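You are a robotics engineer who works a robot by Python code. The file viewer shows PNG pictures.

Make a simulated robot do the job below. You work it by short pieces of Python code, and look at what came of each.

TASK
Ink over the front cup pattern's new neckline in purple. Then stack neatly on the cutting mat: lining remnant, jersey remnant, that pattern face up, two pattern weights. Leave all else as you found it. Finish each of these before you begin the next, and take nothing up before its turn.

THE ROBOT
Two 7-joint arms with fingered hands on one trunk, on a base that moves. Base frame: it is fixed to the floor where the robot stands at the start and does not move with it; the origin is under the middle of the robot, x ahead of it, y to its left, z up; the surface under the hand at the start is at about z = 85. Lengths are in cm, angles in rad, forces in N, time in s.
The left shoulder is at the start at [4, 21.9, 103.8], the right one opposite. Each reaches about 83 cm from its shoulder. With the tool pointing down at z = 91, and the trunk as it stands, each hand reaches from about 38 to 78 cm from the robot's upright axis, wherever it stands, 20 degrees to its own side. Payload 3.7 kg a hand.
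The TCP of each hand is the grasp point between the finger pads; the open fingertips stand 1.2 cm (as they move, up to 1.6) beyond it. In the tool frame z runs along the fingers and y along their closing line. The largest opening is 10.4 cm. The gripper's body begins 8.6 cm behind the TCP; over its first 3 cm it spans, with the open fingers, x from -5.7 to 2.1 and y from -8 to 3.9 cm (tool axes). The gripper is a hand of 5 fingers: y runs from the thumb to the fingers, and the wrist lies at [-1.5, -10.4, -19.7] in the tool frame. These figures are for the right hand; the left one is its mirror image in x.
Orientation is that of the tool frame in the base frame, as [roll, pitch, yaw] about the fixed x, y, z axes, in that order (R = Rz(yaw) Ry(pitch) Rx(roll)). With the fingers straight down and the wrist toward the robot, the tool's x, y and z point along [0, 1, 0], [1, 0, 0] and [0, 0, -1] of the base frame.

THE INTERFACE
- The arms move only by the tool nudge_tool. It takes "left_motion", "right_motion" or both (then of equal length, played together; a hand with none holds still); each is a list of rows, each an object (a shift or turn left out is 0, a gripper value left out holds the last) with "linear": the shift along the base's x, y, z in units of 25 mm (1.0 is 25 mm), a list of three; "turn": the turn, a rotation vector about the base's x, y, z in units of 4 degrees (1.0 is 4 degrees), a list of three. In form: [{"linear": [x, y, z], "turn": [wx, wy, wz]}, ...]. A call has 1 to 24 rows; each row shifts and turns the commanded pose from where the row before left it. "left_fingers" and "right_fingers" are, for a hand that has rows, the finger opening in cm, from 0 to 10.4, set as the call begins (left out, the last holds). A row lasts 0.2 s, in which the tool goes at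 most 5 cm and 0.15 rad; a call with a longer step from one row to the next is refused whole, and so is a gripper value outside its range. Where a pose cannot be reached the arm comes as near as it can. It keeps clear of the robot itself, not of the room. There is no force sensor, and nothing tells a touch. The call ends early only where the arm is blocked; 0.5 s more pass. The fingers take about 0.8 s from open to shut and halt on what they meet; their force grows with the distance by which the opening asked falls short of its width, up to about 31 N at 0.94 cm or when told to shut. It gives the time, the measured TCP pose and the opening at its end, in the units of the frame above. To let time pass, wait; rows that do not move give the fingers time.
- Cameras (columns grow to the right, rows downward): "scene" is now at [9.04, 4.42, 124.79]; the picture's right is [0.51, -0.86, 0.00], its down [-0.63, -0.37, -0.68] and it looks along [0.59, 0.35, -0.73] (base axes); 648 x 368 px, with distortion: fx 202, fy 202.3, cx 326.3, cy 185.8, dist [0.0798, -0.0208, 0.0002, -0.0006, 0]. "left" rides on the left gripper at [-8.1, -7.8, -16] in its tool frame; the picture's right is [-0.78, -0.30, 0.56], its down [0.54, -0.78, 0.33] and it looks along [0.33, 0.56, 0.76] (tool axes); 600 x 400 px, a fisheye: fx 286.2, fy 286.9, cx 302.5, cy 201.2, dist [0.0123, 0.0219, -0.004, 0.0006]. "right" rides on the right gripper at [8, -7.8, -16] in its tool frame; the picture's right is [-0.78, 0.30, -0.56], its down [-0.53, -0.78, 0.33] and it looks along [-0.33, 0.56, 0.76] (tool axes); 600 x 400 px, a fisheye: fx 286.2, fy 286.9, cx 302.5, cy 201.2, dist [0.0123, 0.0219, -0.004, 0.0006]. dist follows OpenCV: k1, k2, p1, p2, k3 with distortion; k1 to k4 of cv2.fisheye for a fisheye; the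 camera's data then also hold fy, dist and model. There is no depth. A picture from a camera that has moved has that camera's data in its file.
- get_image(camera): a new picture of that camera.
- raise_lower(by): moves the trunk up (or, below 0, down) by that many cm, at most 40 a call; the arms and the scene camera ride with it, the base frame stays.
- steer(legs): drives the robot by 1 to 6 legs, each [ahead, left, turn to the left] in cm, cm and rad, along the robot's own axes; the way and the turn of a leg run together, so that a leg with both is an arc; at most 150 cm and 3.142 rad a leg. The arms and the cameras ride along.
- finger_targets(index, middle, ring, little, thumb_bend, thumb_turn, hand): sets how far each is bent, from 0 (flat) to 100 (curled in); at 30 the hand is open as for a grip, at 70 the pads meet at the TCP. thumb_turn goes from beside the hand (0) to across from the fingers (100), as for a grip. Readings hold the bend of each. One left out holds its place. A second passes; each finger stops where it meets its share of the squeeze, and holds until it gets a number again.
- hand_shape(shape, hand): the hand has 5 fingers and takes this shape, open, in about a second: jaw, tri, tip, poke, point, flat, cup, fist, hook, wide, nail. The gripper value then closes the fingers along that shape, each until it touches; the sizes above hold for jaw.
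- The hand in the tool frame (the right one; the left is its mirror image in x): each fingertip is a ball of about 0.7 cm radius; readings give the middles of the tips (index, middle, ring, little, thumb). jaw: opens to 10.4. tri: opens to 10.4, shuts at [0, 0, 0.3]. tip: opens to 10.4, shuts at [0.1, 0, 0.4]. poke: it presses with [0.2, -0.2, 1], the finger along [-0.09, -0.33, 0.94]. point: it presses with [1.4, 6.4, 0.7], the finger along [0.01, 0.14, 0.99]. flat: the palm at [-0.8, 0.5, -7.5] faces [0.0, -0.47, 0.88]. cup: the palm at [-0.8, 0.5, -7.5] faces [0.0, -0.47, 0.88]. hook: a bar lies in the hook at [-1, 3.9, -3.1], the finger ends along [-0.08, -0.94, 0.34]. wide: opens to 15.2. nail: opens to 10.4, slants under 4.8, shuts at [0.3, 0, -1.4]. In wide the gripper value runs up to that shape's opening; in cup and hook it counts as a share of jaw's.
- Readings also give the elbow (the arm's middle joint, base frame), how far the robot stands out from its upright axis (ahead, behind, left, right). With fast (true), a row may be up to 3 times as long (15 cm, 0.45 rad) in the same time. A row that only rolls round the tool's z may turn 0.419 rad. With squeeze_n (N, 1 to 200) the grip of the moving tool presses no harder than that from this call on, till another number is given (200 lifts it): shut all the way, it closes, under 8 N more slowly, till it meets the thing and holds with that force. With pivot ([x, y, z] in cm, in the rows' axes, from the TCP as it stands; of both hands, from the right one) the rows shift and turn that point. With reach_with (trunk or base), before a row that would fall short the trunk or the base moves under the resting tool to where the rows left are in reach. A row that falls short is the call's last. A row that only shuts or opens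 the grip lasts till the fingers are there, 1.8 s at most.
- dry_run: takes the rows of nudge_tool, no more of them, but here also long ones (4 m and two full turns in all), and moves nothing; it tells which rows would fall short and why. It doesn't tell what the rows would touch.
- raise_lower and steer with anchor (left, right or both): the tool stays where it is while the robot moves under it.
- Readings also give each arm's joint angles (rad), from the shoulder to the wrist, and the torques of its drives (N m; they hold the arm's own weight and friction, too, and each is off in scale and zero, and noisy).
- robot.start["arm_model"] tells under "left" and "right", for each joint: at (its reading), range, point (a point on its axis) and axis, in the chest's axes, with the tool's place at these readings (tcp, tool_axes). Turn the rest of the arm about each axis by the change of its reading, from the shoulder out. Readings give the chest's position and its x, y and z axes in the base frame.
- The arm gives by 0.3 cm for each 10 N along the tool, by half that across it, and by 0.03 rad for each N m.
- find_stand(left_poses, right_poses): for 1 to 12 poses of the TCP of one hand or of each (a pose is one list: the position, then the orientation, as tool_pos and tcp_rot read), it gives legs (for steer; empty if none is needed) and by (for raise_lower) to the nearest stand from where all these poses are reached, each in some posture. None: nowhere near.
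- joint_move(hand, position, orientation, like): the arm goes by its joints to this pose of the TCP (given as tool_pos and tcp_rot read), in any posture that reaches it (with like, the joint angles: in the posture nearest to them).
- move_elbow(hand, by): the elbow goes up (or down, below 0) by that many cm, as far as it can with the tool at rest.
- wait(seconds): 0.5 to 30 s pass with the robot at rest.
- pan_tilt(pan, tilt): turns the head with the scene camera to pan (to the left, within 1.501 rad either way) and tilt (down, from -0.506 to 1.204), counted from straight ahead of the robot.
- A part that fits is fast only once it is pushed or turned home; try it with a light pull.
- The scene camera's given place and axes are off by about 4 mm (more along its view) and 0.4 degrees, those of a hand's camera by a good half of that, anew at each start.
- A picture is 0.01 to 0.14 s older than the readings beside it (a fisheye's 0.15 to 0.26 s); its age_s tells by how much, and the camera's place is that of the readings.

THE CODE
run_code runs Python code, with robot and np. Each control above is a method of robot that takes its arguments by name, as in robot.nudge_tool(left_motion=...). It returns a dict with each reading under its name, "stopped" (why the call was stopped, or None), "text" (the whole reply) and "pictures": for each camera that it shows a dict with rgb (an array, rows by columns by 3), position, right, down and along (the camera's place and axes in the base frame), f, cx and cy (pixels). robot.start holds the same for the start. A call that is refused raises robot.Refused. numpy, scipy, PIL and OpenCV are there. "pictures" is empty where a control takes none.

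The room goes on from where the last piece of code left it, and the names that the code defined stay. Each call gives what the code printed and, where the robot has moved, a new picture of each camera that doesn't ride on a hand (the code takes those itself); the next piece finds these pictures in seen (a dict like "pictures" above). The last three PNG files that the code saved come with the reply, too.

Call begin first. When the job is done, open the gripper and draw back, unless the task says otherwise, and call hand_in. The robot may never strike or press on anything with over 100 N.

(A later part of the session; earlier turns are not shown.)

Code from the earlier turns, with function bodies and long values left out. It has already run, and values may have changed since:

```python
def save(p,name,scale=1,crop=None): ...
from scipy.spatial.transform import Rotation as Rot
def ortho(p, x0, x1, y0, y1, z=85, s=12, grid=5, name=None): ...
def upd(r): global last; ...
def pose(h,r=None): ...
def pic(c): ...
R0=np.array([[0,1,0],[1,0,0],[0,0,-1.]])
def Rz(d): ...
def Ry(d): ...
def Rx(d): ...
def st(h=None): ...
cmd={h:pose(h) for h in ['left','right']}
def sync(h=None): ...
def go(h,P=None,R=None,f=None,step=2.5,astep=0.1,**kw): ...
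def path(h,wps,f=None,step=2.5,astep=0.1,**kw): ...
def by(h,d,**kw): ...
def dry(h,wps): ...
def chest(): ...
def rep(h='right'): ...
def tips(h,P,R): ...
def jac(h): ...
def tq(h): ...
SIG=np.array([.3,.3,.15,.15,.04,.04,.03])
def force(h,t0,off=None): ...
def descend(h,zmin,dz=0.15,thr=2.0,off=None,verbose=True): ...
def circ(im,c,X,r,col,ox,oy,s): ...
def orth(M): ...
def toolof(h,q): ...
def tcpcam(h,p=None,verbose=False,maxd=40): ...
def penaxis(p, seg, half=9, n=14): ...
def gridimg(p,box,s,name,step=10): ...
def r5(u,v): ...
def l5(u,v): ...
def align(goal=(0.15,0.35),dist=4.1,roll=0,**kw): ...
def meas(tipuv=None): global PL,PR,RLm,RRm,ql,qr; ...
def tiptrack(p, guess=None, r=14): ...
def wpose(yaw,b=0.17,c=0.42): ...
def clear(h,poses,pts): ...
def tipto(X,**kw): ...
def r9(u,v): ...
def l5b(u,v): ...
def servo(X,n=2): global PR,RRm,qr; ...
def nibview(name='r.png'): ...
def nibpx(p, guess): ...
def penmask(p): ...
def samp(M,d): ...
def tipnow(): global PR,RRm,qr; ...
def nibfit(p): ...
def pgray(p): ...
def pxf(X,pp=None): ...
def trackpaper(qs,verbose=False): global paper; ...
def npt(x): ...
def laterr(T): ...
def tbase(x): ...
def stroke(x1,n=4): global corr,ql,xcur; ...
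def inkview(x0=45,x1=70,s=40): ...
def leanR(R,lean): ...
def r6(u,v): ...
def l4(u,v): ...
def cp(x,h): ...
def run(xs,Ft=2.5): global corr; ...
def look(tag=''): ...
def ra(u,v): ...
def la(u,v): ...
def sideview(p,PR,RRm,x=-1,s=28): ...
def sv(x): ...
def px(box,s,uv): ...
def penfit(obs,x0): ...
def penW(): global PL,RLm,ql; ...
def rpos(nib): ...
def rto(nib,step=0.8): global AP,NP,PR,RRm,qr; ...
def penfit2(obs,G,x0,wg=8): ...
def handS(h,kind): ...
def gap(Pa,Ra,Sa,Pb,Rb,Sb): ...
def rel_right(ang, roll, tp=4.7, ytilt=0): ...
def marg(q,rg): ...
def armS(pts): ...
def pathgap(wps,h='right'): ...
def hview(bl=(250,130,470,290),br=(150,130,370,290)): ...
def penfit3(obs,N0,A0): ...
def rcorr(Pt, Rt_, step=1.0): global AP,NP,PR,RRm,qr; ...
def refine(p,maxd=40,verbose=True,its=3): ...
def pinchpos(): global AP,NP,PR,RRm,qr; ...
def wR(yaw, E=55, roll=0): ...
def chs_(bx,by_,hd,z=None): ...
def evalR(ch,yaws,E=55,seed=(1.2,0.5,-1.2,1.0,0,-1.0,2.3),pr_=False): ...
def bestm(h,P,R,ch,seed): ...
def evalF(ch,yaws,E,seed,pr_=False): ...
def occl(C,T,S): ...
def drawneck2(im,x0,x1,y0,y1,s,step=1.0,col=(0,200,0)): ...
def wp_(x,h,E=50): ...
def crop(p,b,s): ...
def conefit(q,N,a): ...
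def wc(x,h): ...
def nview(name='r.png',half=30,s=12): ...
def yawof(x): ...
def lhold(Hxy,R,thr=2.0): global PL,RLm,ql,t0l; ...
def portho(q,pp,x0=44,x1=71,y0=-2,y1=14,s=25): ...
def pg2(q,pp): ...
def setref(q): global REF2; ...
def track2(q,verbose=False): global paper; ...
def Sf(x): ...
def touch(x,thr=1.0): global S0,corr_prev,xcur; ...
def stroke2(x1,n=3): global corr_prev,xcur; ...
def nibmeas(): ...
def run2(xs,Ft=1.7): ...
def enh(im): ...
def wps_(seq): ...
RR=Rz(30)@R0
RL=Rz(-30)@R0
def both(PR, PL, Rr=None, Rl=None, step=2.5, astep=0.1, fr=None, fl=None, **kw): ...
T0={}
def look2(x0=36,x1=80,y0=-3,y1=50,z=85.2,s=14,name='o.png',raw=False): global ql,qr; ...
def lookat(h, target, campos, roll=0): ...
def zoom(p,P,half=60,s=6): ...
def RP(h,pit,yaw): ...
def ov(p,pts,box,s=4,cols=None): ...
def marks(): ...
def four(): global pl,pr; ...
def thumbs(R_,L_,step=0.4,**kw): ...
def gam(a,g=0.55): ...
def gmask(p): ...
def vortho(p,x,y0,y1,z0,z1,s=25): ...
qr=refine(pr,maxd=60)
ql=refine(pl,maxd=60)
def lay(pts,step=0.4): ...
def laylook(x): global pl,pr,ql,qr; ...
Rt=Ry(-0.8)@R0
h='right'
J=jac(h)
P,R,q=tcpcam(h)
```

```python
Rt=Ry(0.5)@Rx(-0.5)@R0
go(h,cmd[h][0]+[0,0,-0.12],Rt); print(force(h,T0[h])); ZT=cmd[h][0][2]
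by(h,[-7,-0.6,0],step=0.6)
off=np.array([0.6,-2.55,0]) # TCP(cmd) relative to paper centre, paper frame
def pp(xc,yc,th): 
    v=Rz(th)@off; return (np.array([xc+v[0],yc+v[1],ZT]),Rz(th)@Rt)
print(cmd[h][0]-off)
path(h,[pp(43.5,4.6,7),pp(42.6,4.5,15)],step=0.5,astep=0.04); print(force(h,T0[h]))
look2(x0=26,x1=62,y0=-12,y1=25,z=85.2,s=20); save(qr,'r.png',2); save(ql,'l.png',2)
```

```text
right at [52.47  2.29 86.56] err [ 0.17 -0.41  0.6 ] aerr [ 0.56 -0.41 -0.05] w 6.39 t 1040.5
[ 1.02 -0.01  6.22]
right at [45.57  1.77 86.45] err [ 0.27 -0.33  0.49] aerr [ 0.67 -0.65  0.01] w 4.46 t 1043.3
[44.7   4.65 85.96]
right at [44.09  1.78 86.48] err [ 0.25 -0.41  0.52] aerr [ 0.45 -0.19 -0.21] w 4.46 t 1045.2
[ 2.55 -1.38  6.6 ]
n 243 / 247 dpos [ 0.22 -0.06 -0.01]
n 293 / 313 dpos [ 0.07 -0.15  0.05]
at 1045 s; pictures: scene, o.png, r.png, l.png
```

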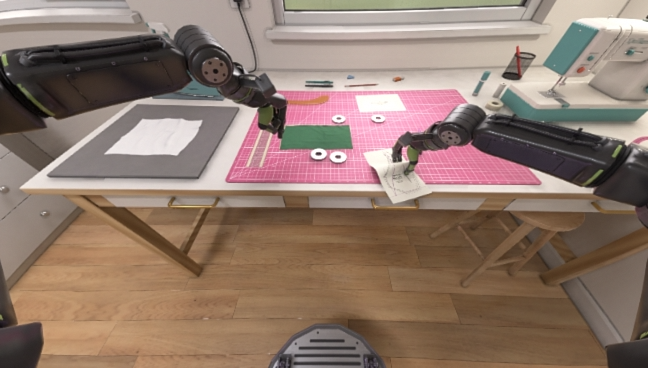

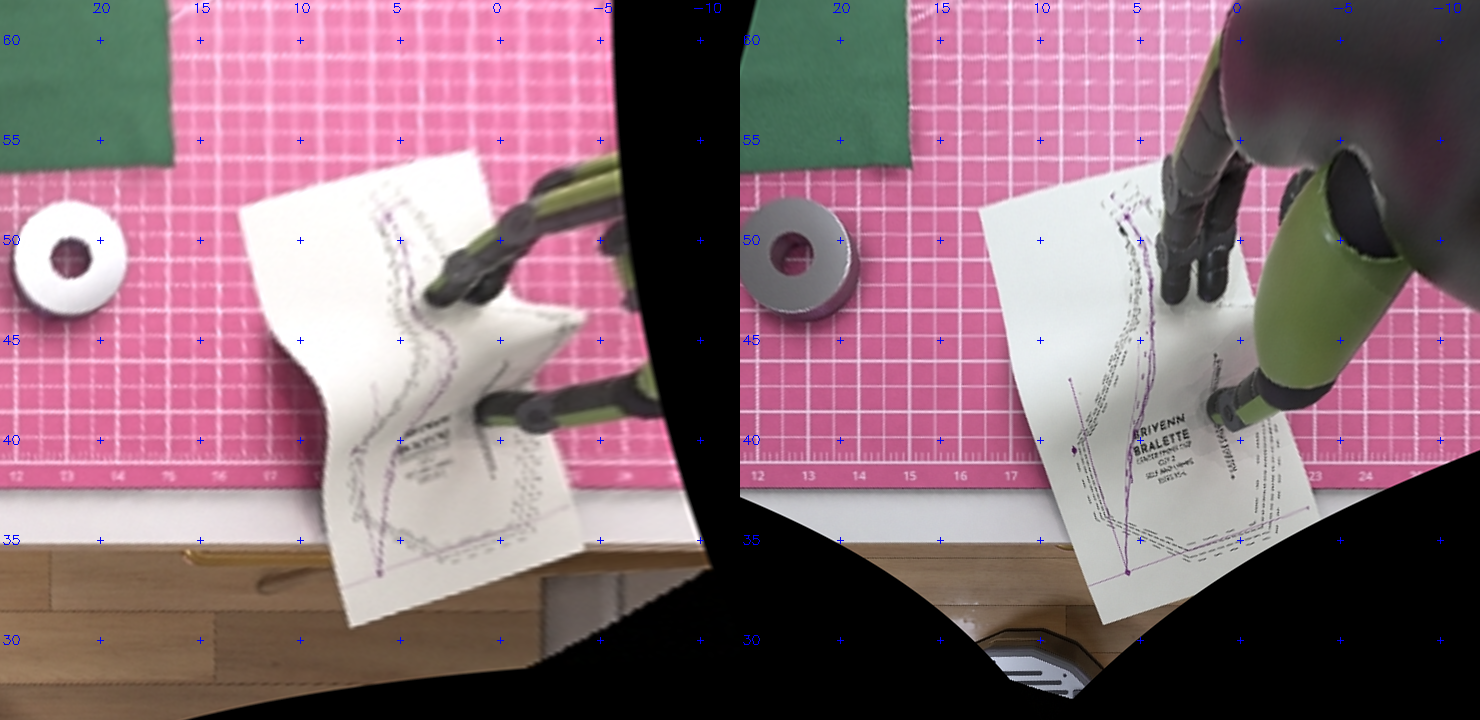

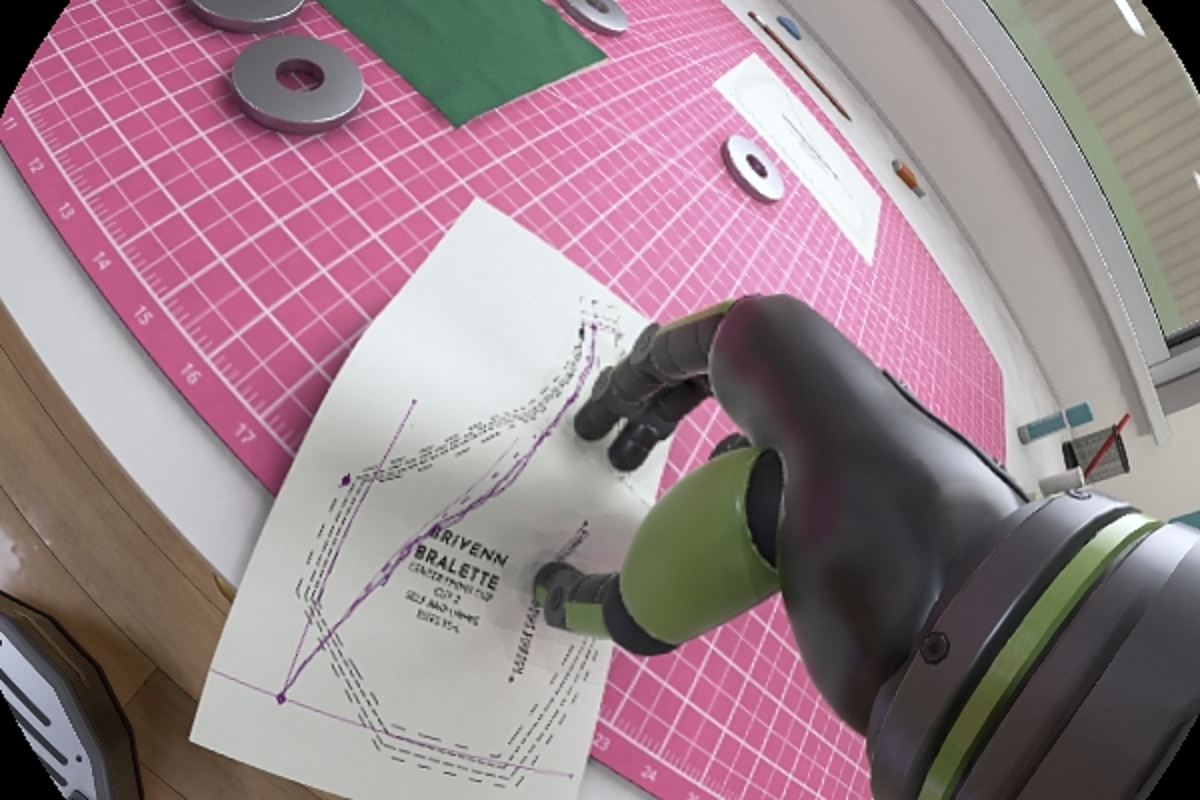

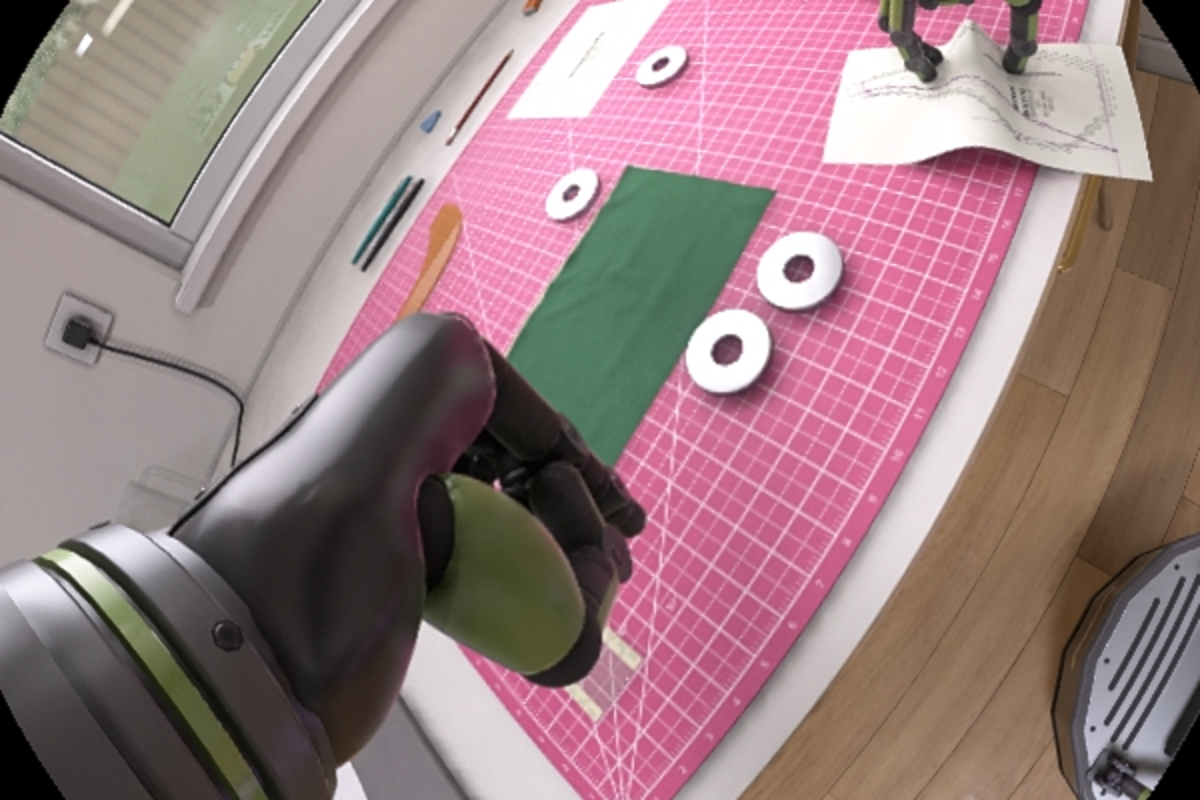

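```python
by(h,[0,0,1.5],step=0.3); rep(h); by(h,[0,-1,5],step=1.5)
look2(x0=26,x1=62,y0=-12,y1=25,z=85.2,s=20); save(qr,'r.png',2); save(ql,'l.png',2)
```

```text
right at [43.74  1.81 87.48] err [-0.1  -0.39  0.02] aerr [ 0.48  0.36 -0.1 ] w 5.77 t 1047.2
w 5.77 bend [47.0, 47.0, 95.0, 96.0, 50.0, 100.0] tips [[0.81, 3.71, 0.42], [-0.87, 3.66, 0.44], [-2.5, -0.7, -5.52], [-3.57, -0.9, -6.21], [0.0, -3.77, 0.25]] tq [13.47, -1.23, 8.8, -1.01, -0.49, 0.51, 0.07]
right at [43.89  0.72 92.5 ] err [ 0.05 -0.47  0.04] aerr [ 0.48  0.36 -0.1 ] w 5.77 t 1048.5
n 240 / 244 dpos [ 0.28 -0.21 -0.4 ]
n 381 / 394 dpos [-0.03 -0.2  -0.08]
at 1048 s; pictures: scene, o.png, r.png, l.png
```

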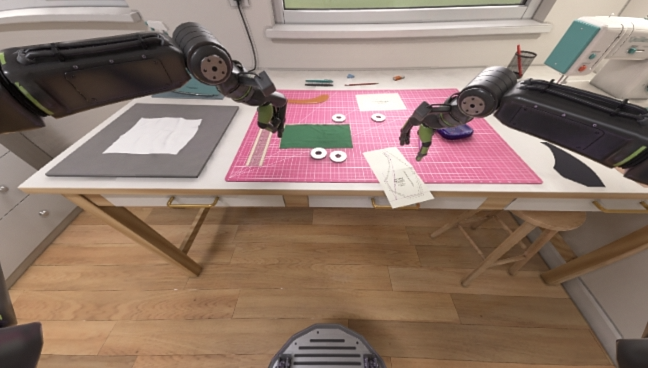

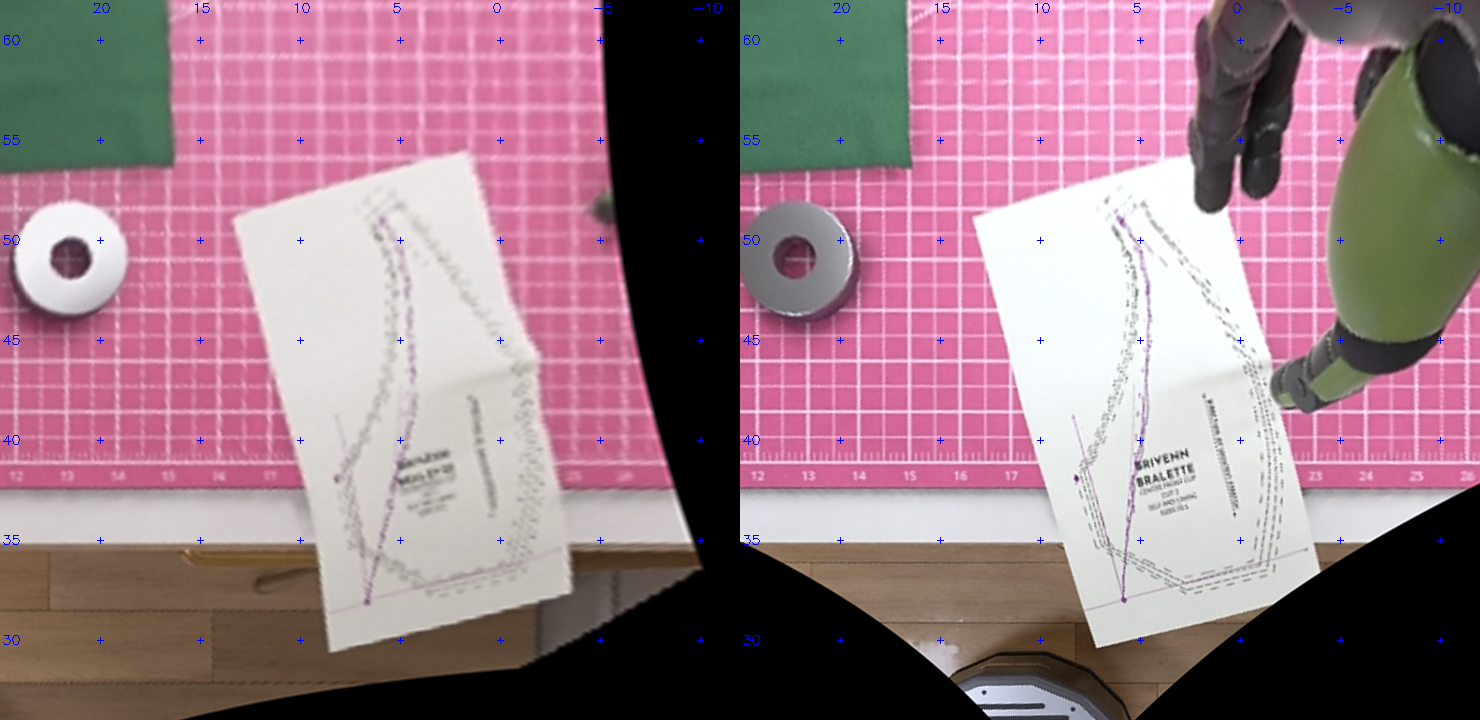

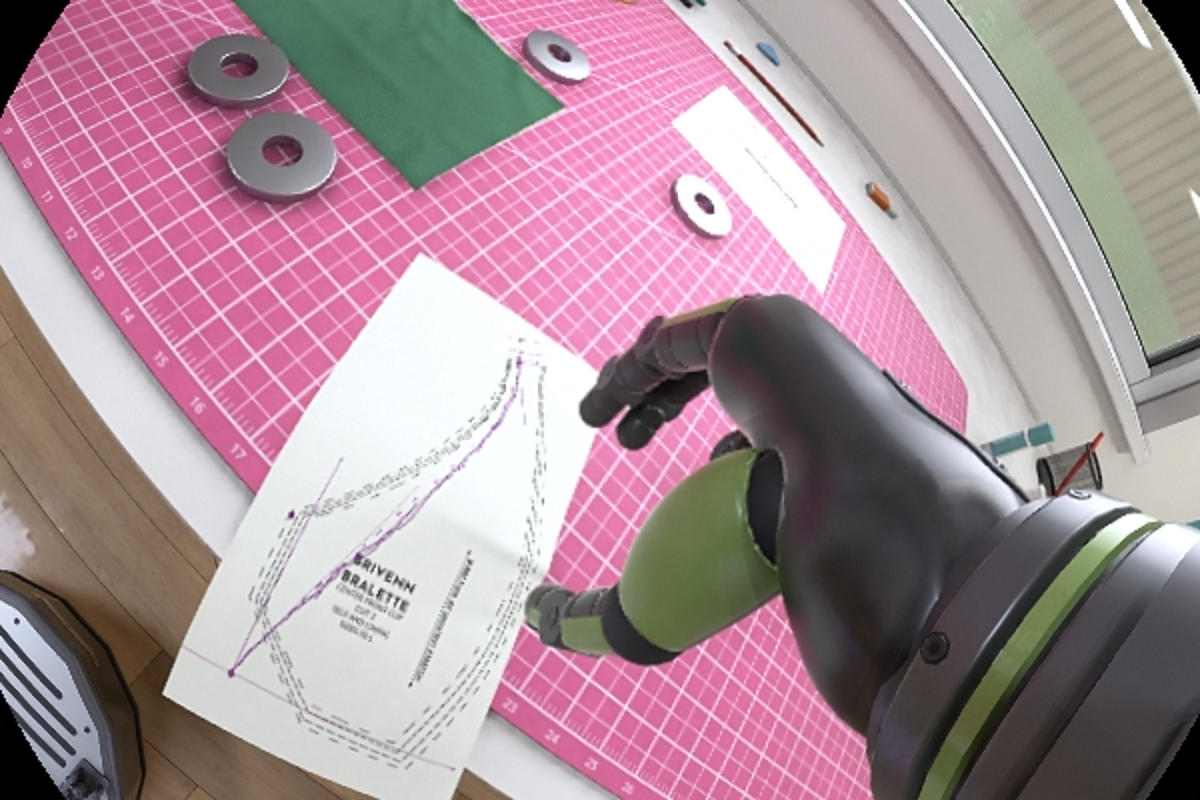

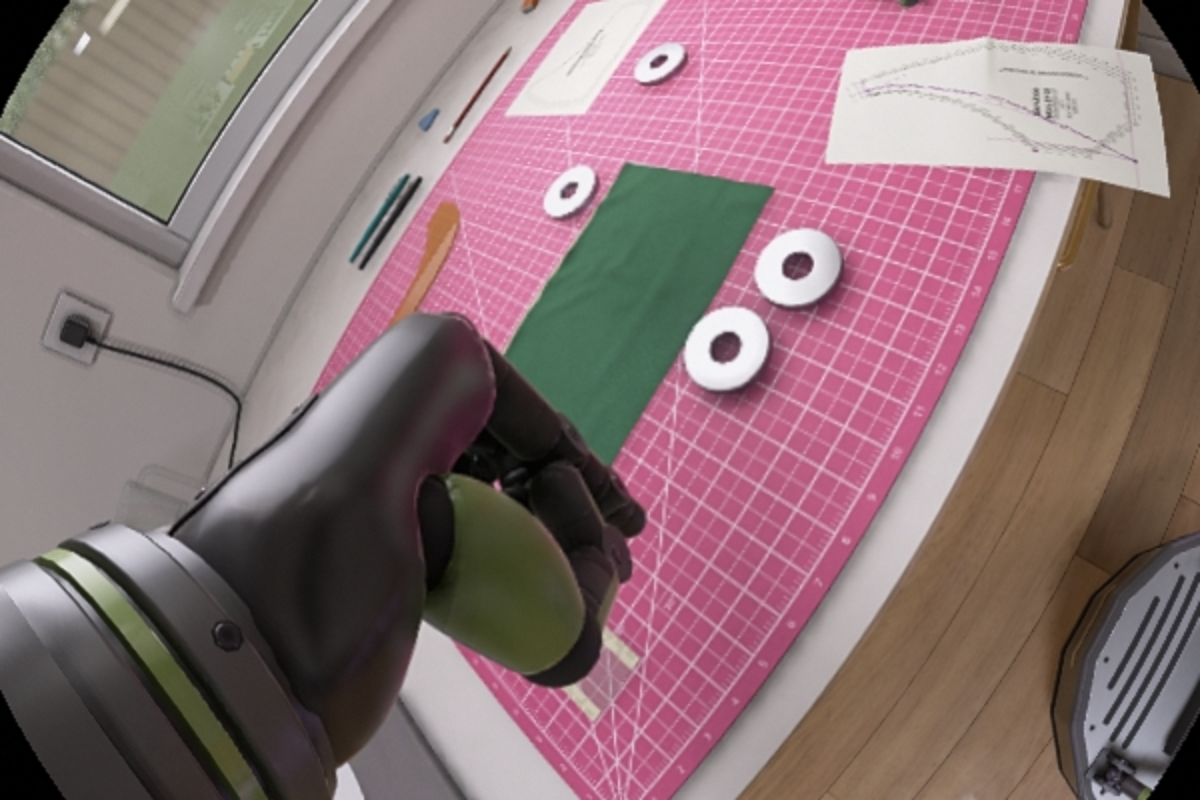

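```python
upd(robot.hand_shape(shape='poke',hand=h)); sync(h)
go(h,[43.5,0.2,88.5],RR,step=2); go(h,[43.5,0.2,87.0],step=0.7); T0[h]=tq(h)
print(descend(h,85.6,dz=0.15,thr=4))
upd(robot.wait(seconds=1.5))
by(h,[1.0,-2.4,0.05],step=0.4)
by(h,[0,0,1.3],step=0.4); go(h,[50,-2,91],step=2)
go('left',[42,30,97],Rz(-40)@R0,verbose=False)
look2(x0=26,x1=62,y0=-12,y1=25,z=85.2,s=20); save(qr,'r.png',2); save(ql,'l.png',2)
```

```text
right at [43.64  0.12 88.62] err [ 0.14 -0.08  0.12] aerr [-0.12 -0.03  0.09] w 0.0 t 1051.1
right at [43.49  0.33 87.15] err [-0.01  0.13  0.15] aerr [-0.12 -0.03  0.03] w 0.0 t 1052.0
cmd z 86.70 read 86.80 F [-0.07  0.26  0.28]
cmd z 86.55 read 86.63 F [-0.26  0.41  0.27]
cmd z 86.40 read 86.47 F [-0.1   0.37  0.09]
cmd z 86.25 read 86.50 F [ 0.59  0.88 -0.1 ]
cmd z 86.10 read 86.46 F [1.27 0.96 3.36]
cmd z 85.95 read 86.45 F [0.59 0.76 5.  ]
True
right at [44.61 -1.96 86.46] err [0.11 0.24 0.46] aerr [ 0.18 -0.2  -0.08] w 0.0 t 1058.5
right at [44.67 -2.1  87.4 ] err [0.17 0.1  0.1 ] aerr [-0.03 -0.06 -0.08] w 0.0 t 1059.8
right at [50.03 -2.02 91.32] err [ 0.03 -0.02  0.32] aerr [-0.03 -0.06 -0.08] w 0.0 t 1061.1
n 231 / 233 dpos [ 0.22 -0.23 -0.1 ]
n 379 / 393 dpos [ 0.08 -0.24  0.09]
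at 1063 s; pictures: scene, o.png, r.png, l.png
```

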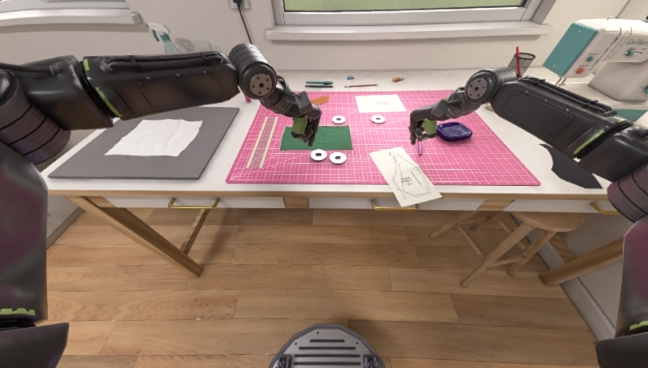

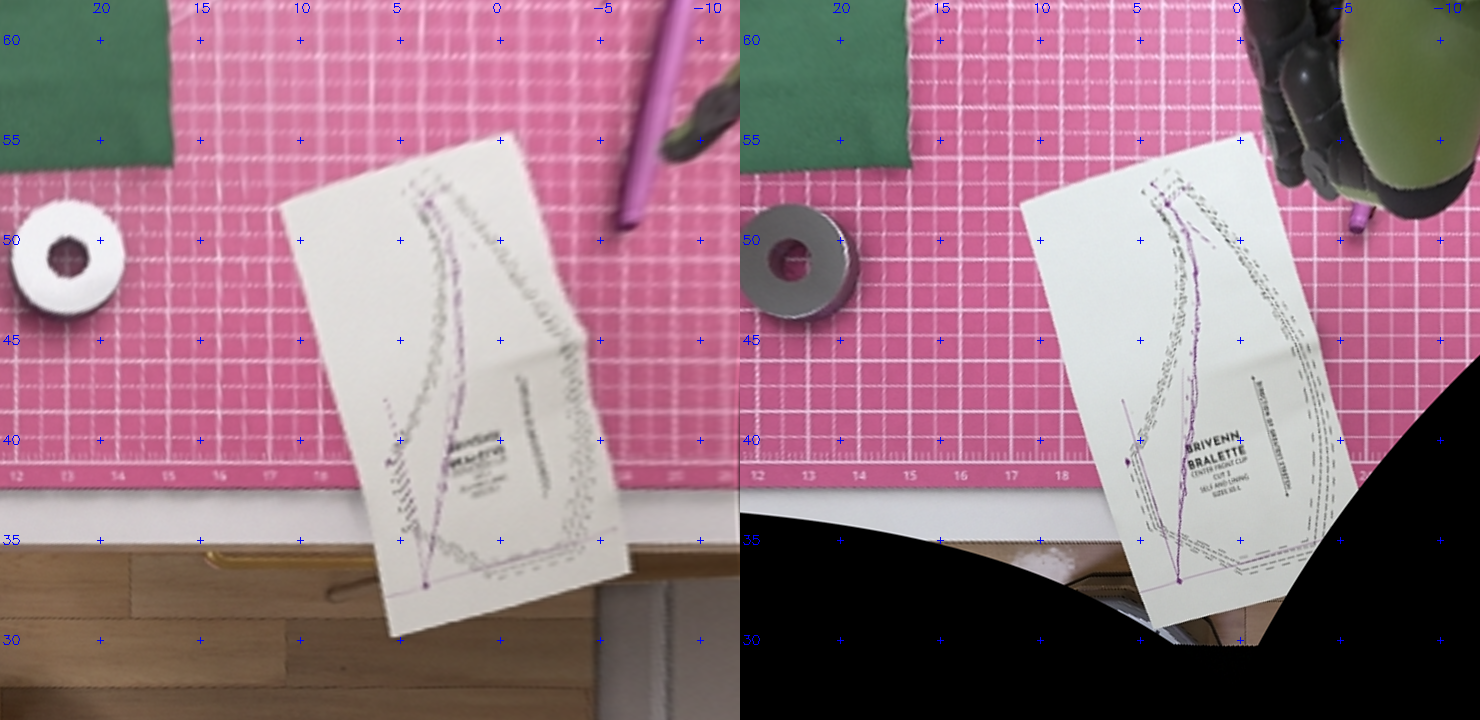

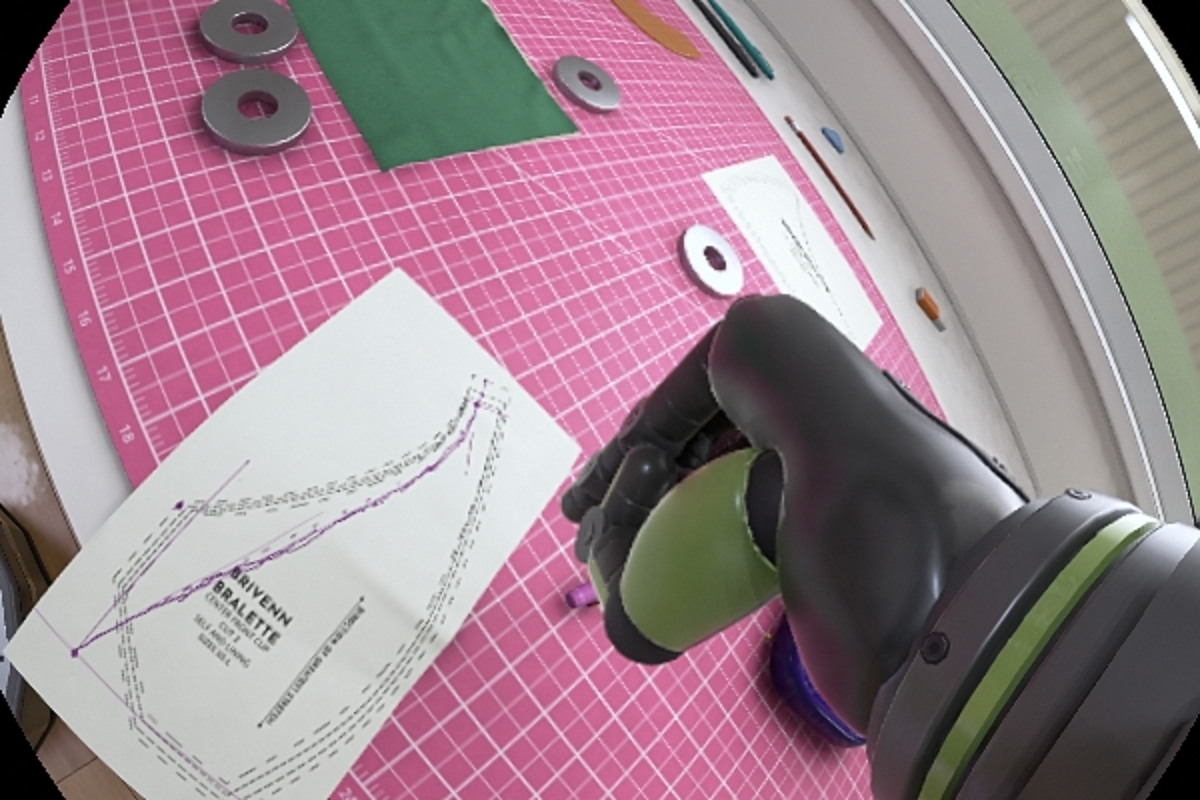

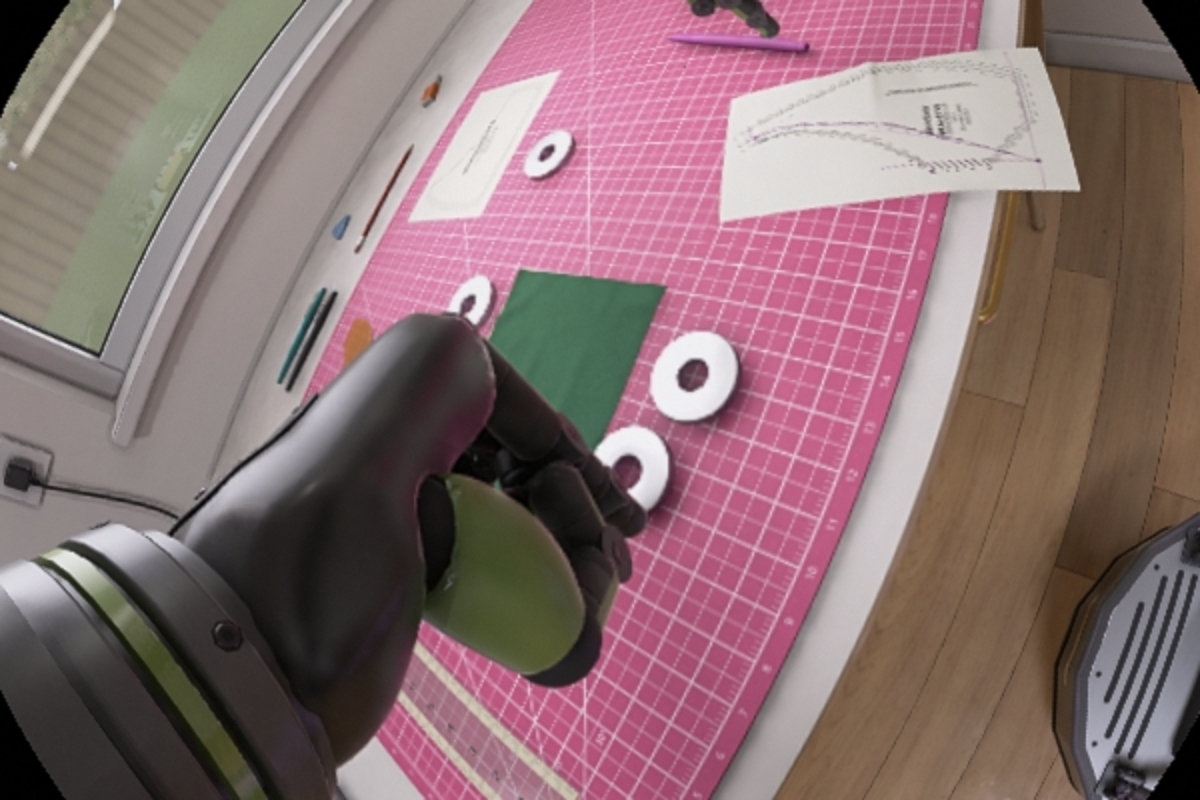

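```python
go('left',[42,40,98],RL,verbose=False)
fo=np.array([9.5,-3.5,0]); 
def pf(th,z):
    t=np.radians(th); piv=np.array([37.2,1.6,0]); c=piv+Rz(th)@np.array([5.24,-1.34,0])
    F=c+Rz(th)@fo; return (np.array([F[0],F[1],z]),Rz(th-27)@R0)
print(pf(17,86)[0],pf(90,86)[0])
go(h,*pf(17,89),step=2); go(h,*pf(17,86.9),step=0.7); T0[h]=tq(h)
print(descend(h,85.6,dz=0.12,thr=2.5)); ZT=cmd[h][0][2]
path(h,[pf(t,ZT) for t in np.arange(20,46,3.)],step=0.6,astep=0.06); print(force(h,T0[h]))
look2(x0=26,x1=62,y0=-12,y1=25,z=85.2,s=20)
```

```text
[52.71  1.28 86.  ] [42.04 16.34 86.  ]
right at [52.85  1.23 89.17] err [ 0.14 -0.05  0.17] aerr [-0.02 -0.09  0.27] w 0.0 t 1066.9
right at [52.88  1.18 87.06] err [ 0.16 -0.1   0.16] aerr [-0.02 -0.09  0.39] w 0.0 t 1067.9
cmd z 86.66 read 86.84 F [-0.28  0.01  0.14]
cmd z 86.54 read 86.83 F [-0.25  0.06  0.22]
cmd z 86.42 read 86.62 F [ 0.17  0.12 -0.2 ]
cmd z 86.30 read 86.61 F [-0.4   0.11  0.33]
cmd z 86.18 read 86.39 F [ 0.12  0.05 -0.11]
cmd z 86.06 read 86.37 F [ 0.56 -0.15  1.81]
cmd z 85.94 read 86.39 F [-0.73 -0.07  3.51]
True
right at [51.33  8.4  86.48] err [0.16 0.04 0.54] aerr [-0.11 -0.43  0.14] w 0.0 t 1075.8
[ 0.74 -3.11  4.79]
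n 233 / 236 dpos [ 0.32 -0.07 -0.04]
n 243 / 259 dpos [ 0.11 -0.27  0.04]
at 1076 s; pictures: scene, o.png
```

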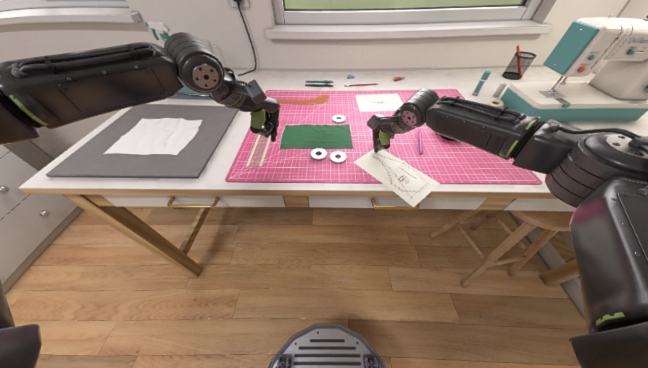

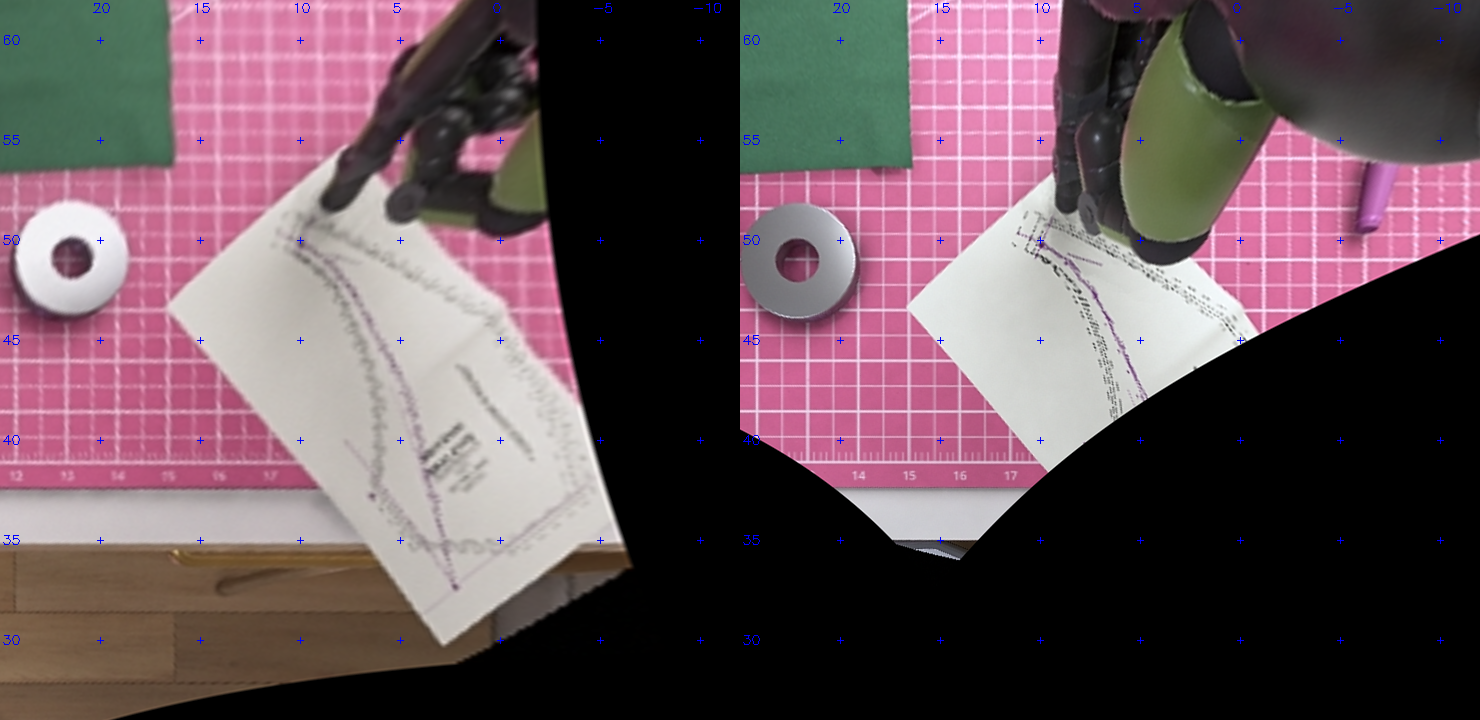

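```python
go('left',[40,36,98],RL,verbose=False)
def pf2(th,z,extra):
    P,R=pf(th,z); return P,Rz(extra)@R
path(h,[pf2(t,ZT+0.05,(t-44)*0.2) for t in np.arange(47,78,3.)],step=0.6,astep=0.07); print(force(h,T0[h]))
look2(x0=26,x1=62,y0=-12,y1=25,z=85.2,s=20)
```

```text
right at [45.28 14.88 86.37] err [0.05 0.   0.38] aerr [-0.03 -0.53 -0.27] w 0.0 t 1081.6
[ 2.68 -3.96  3.39]
n 180 / 181 dpos [ 0.2  -0.31 -0.03]
n 191 / 194 dpos [ 0.22 -0.28  0.03]
at 1082 s; pictures: scene, o.png
```

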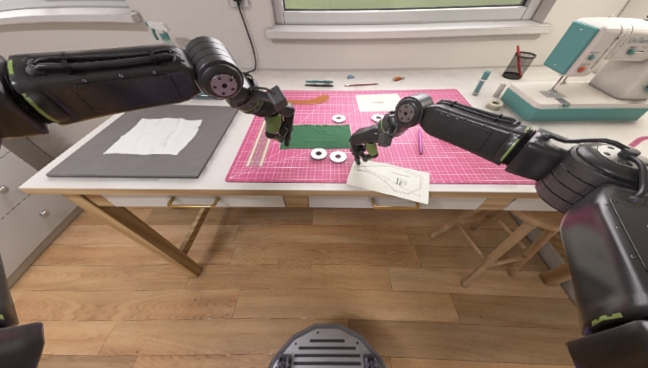

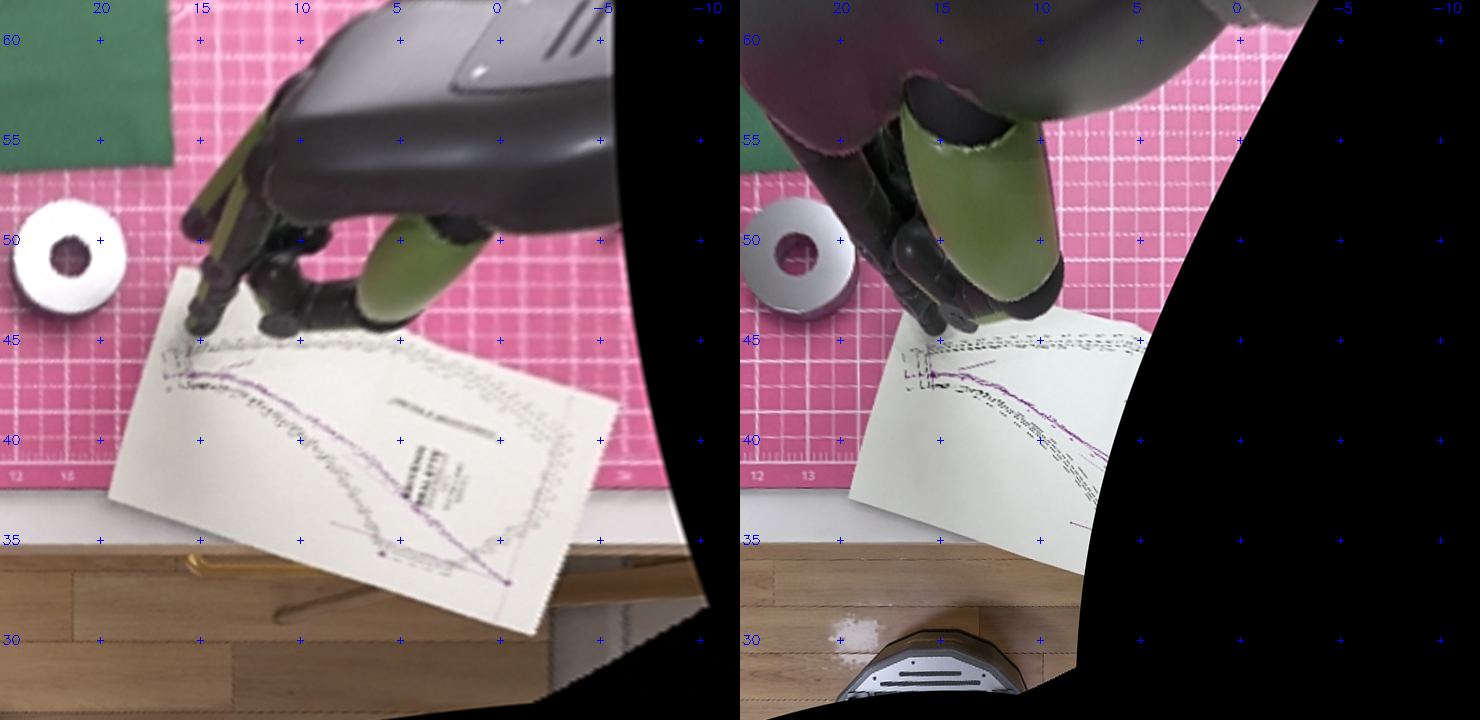

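```python
P0_,R0_=cmd[h]; piv=np.array([36.5,2.5,P0_[2]])
path(h,[(piv+Rz(a)@(P0_-piv),Rz(a*1.2)@R0_) for a in np.arange(2.5,17.6,2.5)],step=0.6,astep=0.07); print(force(h,T0[h]))
by(h,[0,0,1.5],step=0.4); go(h,[44,-2,95],RR,step=2)
look2(x0=26,x1=62,y0=-12,y1=25,z=85.2,s=20); save(ql,'l.png',2)
```

```text
right at [41.33 17.18 86.33] err [0.22 0.25 0.34] aerr [ 0.21 -0.28  0.  ] w 0.0 t 1084.9
[ 4.2  -2.88  2.68]
right at [41.11 17.02 87.73] err [0.01 0.1  0.24] aerr [-0.14 -0.2   0.12] w 0.0 t 1086.1
right at [44.16 -2.33 95.08] err [ 0.16 -0.33  0.08] aerr [-0.13 -0.12 -0.19] w 0.0 t 1088.7
n 199 / 200 dpos [ 0.25 -0.17 -0.17]
n 372 / 380 dpos [ 0.1  -0.22 -0.04]
at 1089 s; pictures: scene, o.png, l.png
```

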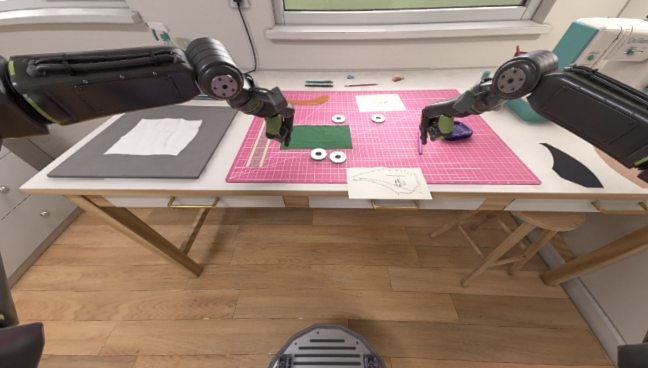

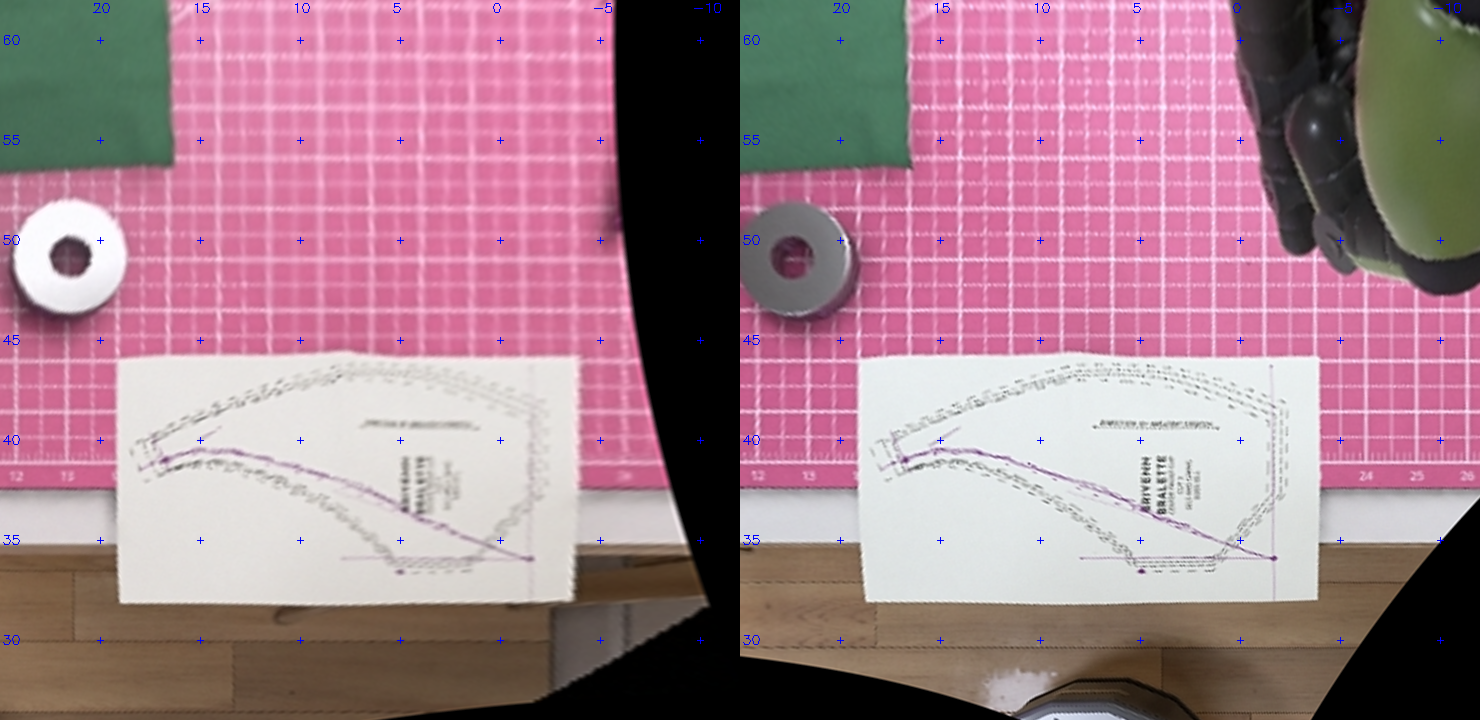

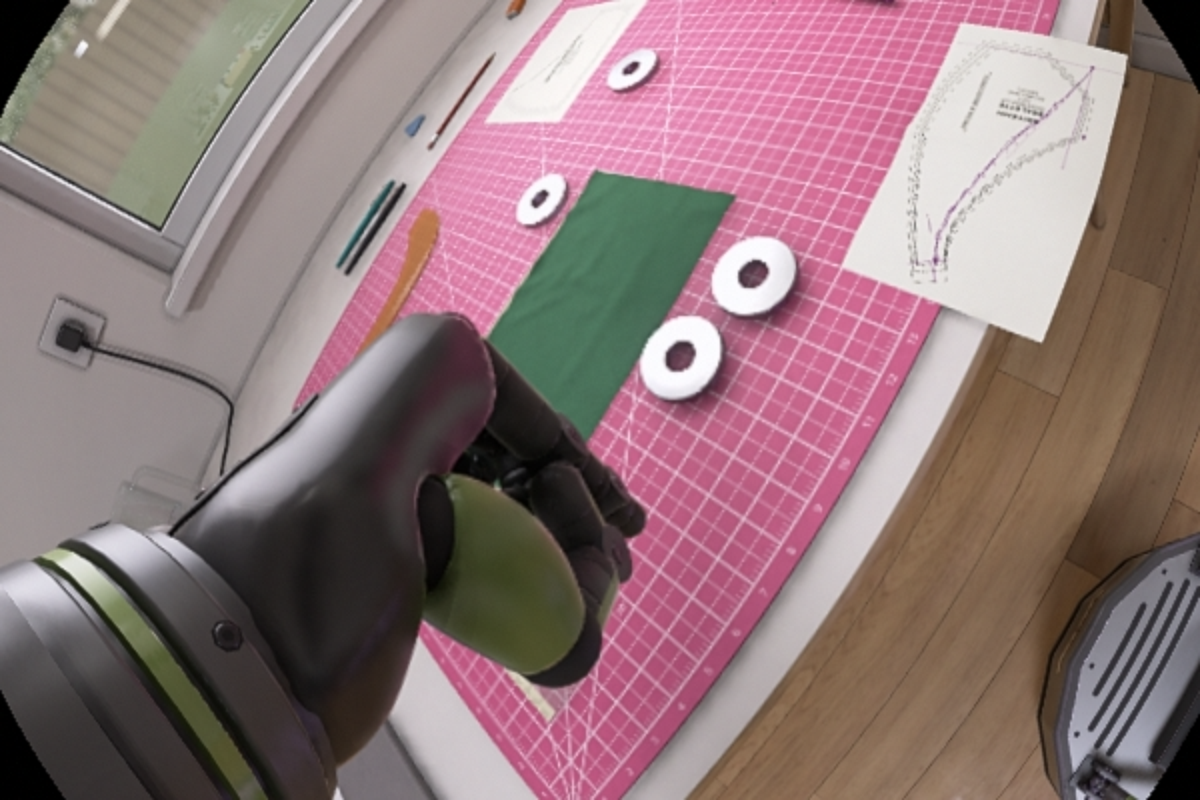

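```python
upd(robot.hand_shape(shape='tip',hand=h)); sync(h)
go(h,[40,4,96],RR,f=3.2,squeeze_n=6,verbose=False)
dry(h,[([38,6,96],RP(h,20,20)),([35,7.6,94],RP(h,42,10)),([30,7.6,91],RP(h,66,0)),([29.5,7.6,85],None),([33.7,7.6,85.3],None),([34,7.6,93],None),([45,20,94],RP(h,58,0)),([57,29.4,92],RP(h,50,0)),([56.3,29.4,87.2],RP(h,48,0))]);
path(h,[([38,6,96],RP(h,20,20)),([35,7.6,94],RP(h,42,10)),([30,7.6,91],RP(h,66,0)),([29.8,7.6,85.5],None)],step=2)
st(h); rep(h); print(tips(h,*pose(h))[[0,4]])
go('left',[38,30,96],Rz(-35)@R0,verbose=False)
pr=pic('right'); pl=pic('left'); save(pr,'r.png',2); save(pl,'l.png',2)
```

```text
every row is in reach
right fingertips at the last pose, as now bent (base frame): [[44.0, 48.1, 88.8], [38.9, 45.3, 90.0], [38.8, 43.5, 90.3], [38.5, 42.2, 90.7], [40.7, 46.9, 85.0]]
right at [29.72  7.72 85.39] err [-0.08  0.12 -0.11] aerr [ 0.11 -0.15 -0.1 ] w 3.38 t 1094.6
right [29.72  7.72 85.39] rel [  0.04 -66.15  -0.16] w 3.38 tip q [0.738, 0.923, -1.738, 2.217, -1.182, -1.569, 1.871] elbow [  4.34 -21.27  93.77]
w 3.38 bend [57.0, 93.0, 95.0, 96.0, 58.0, 100.0] tips [[0.03, 2.38, 0.46], [-0.91, -0.42, -4.78], [-2.53, -0.72, -5.45], [-3.62, -0.85, -6.22], [-0.03, -2.44, 0.37]] tq [6.51, 3.17, 5.43, 3.32, -1.19, -0.31, 0.05]
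[[31.1   7.74 87.38]
 [29.07  7.69 83.01]]
at 1096 s; pictures: scene, r.png, l.png
```

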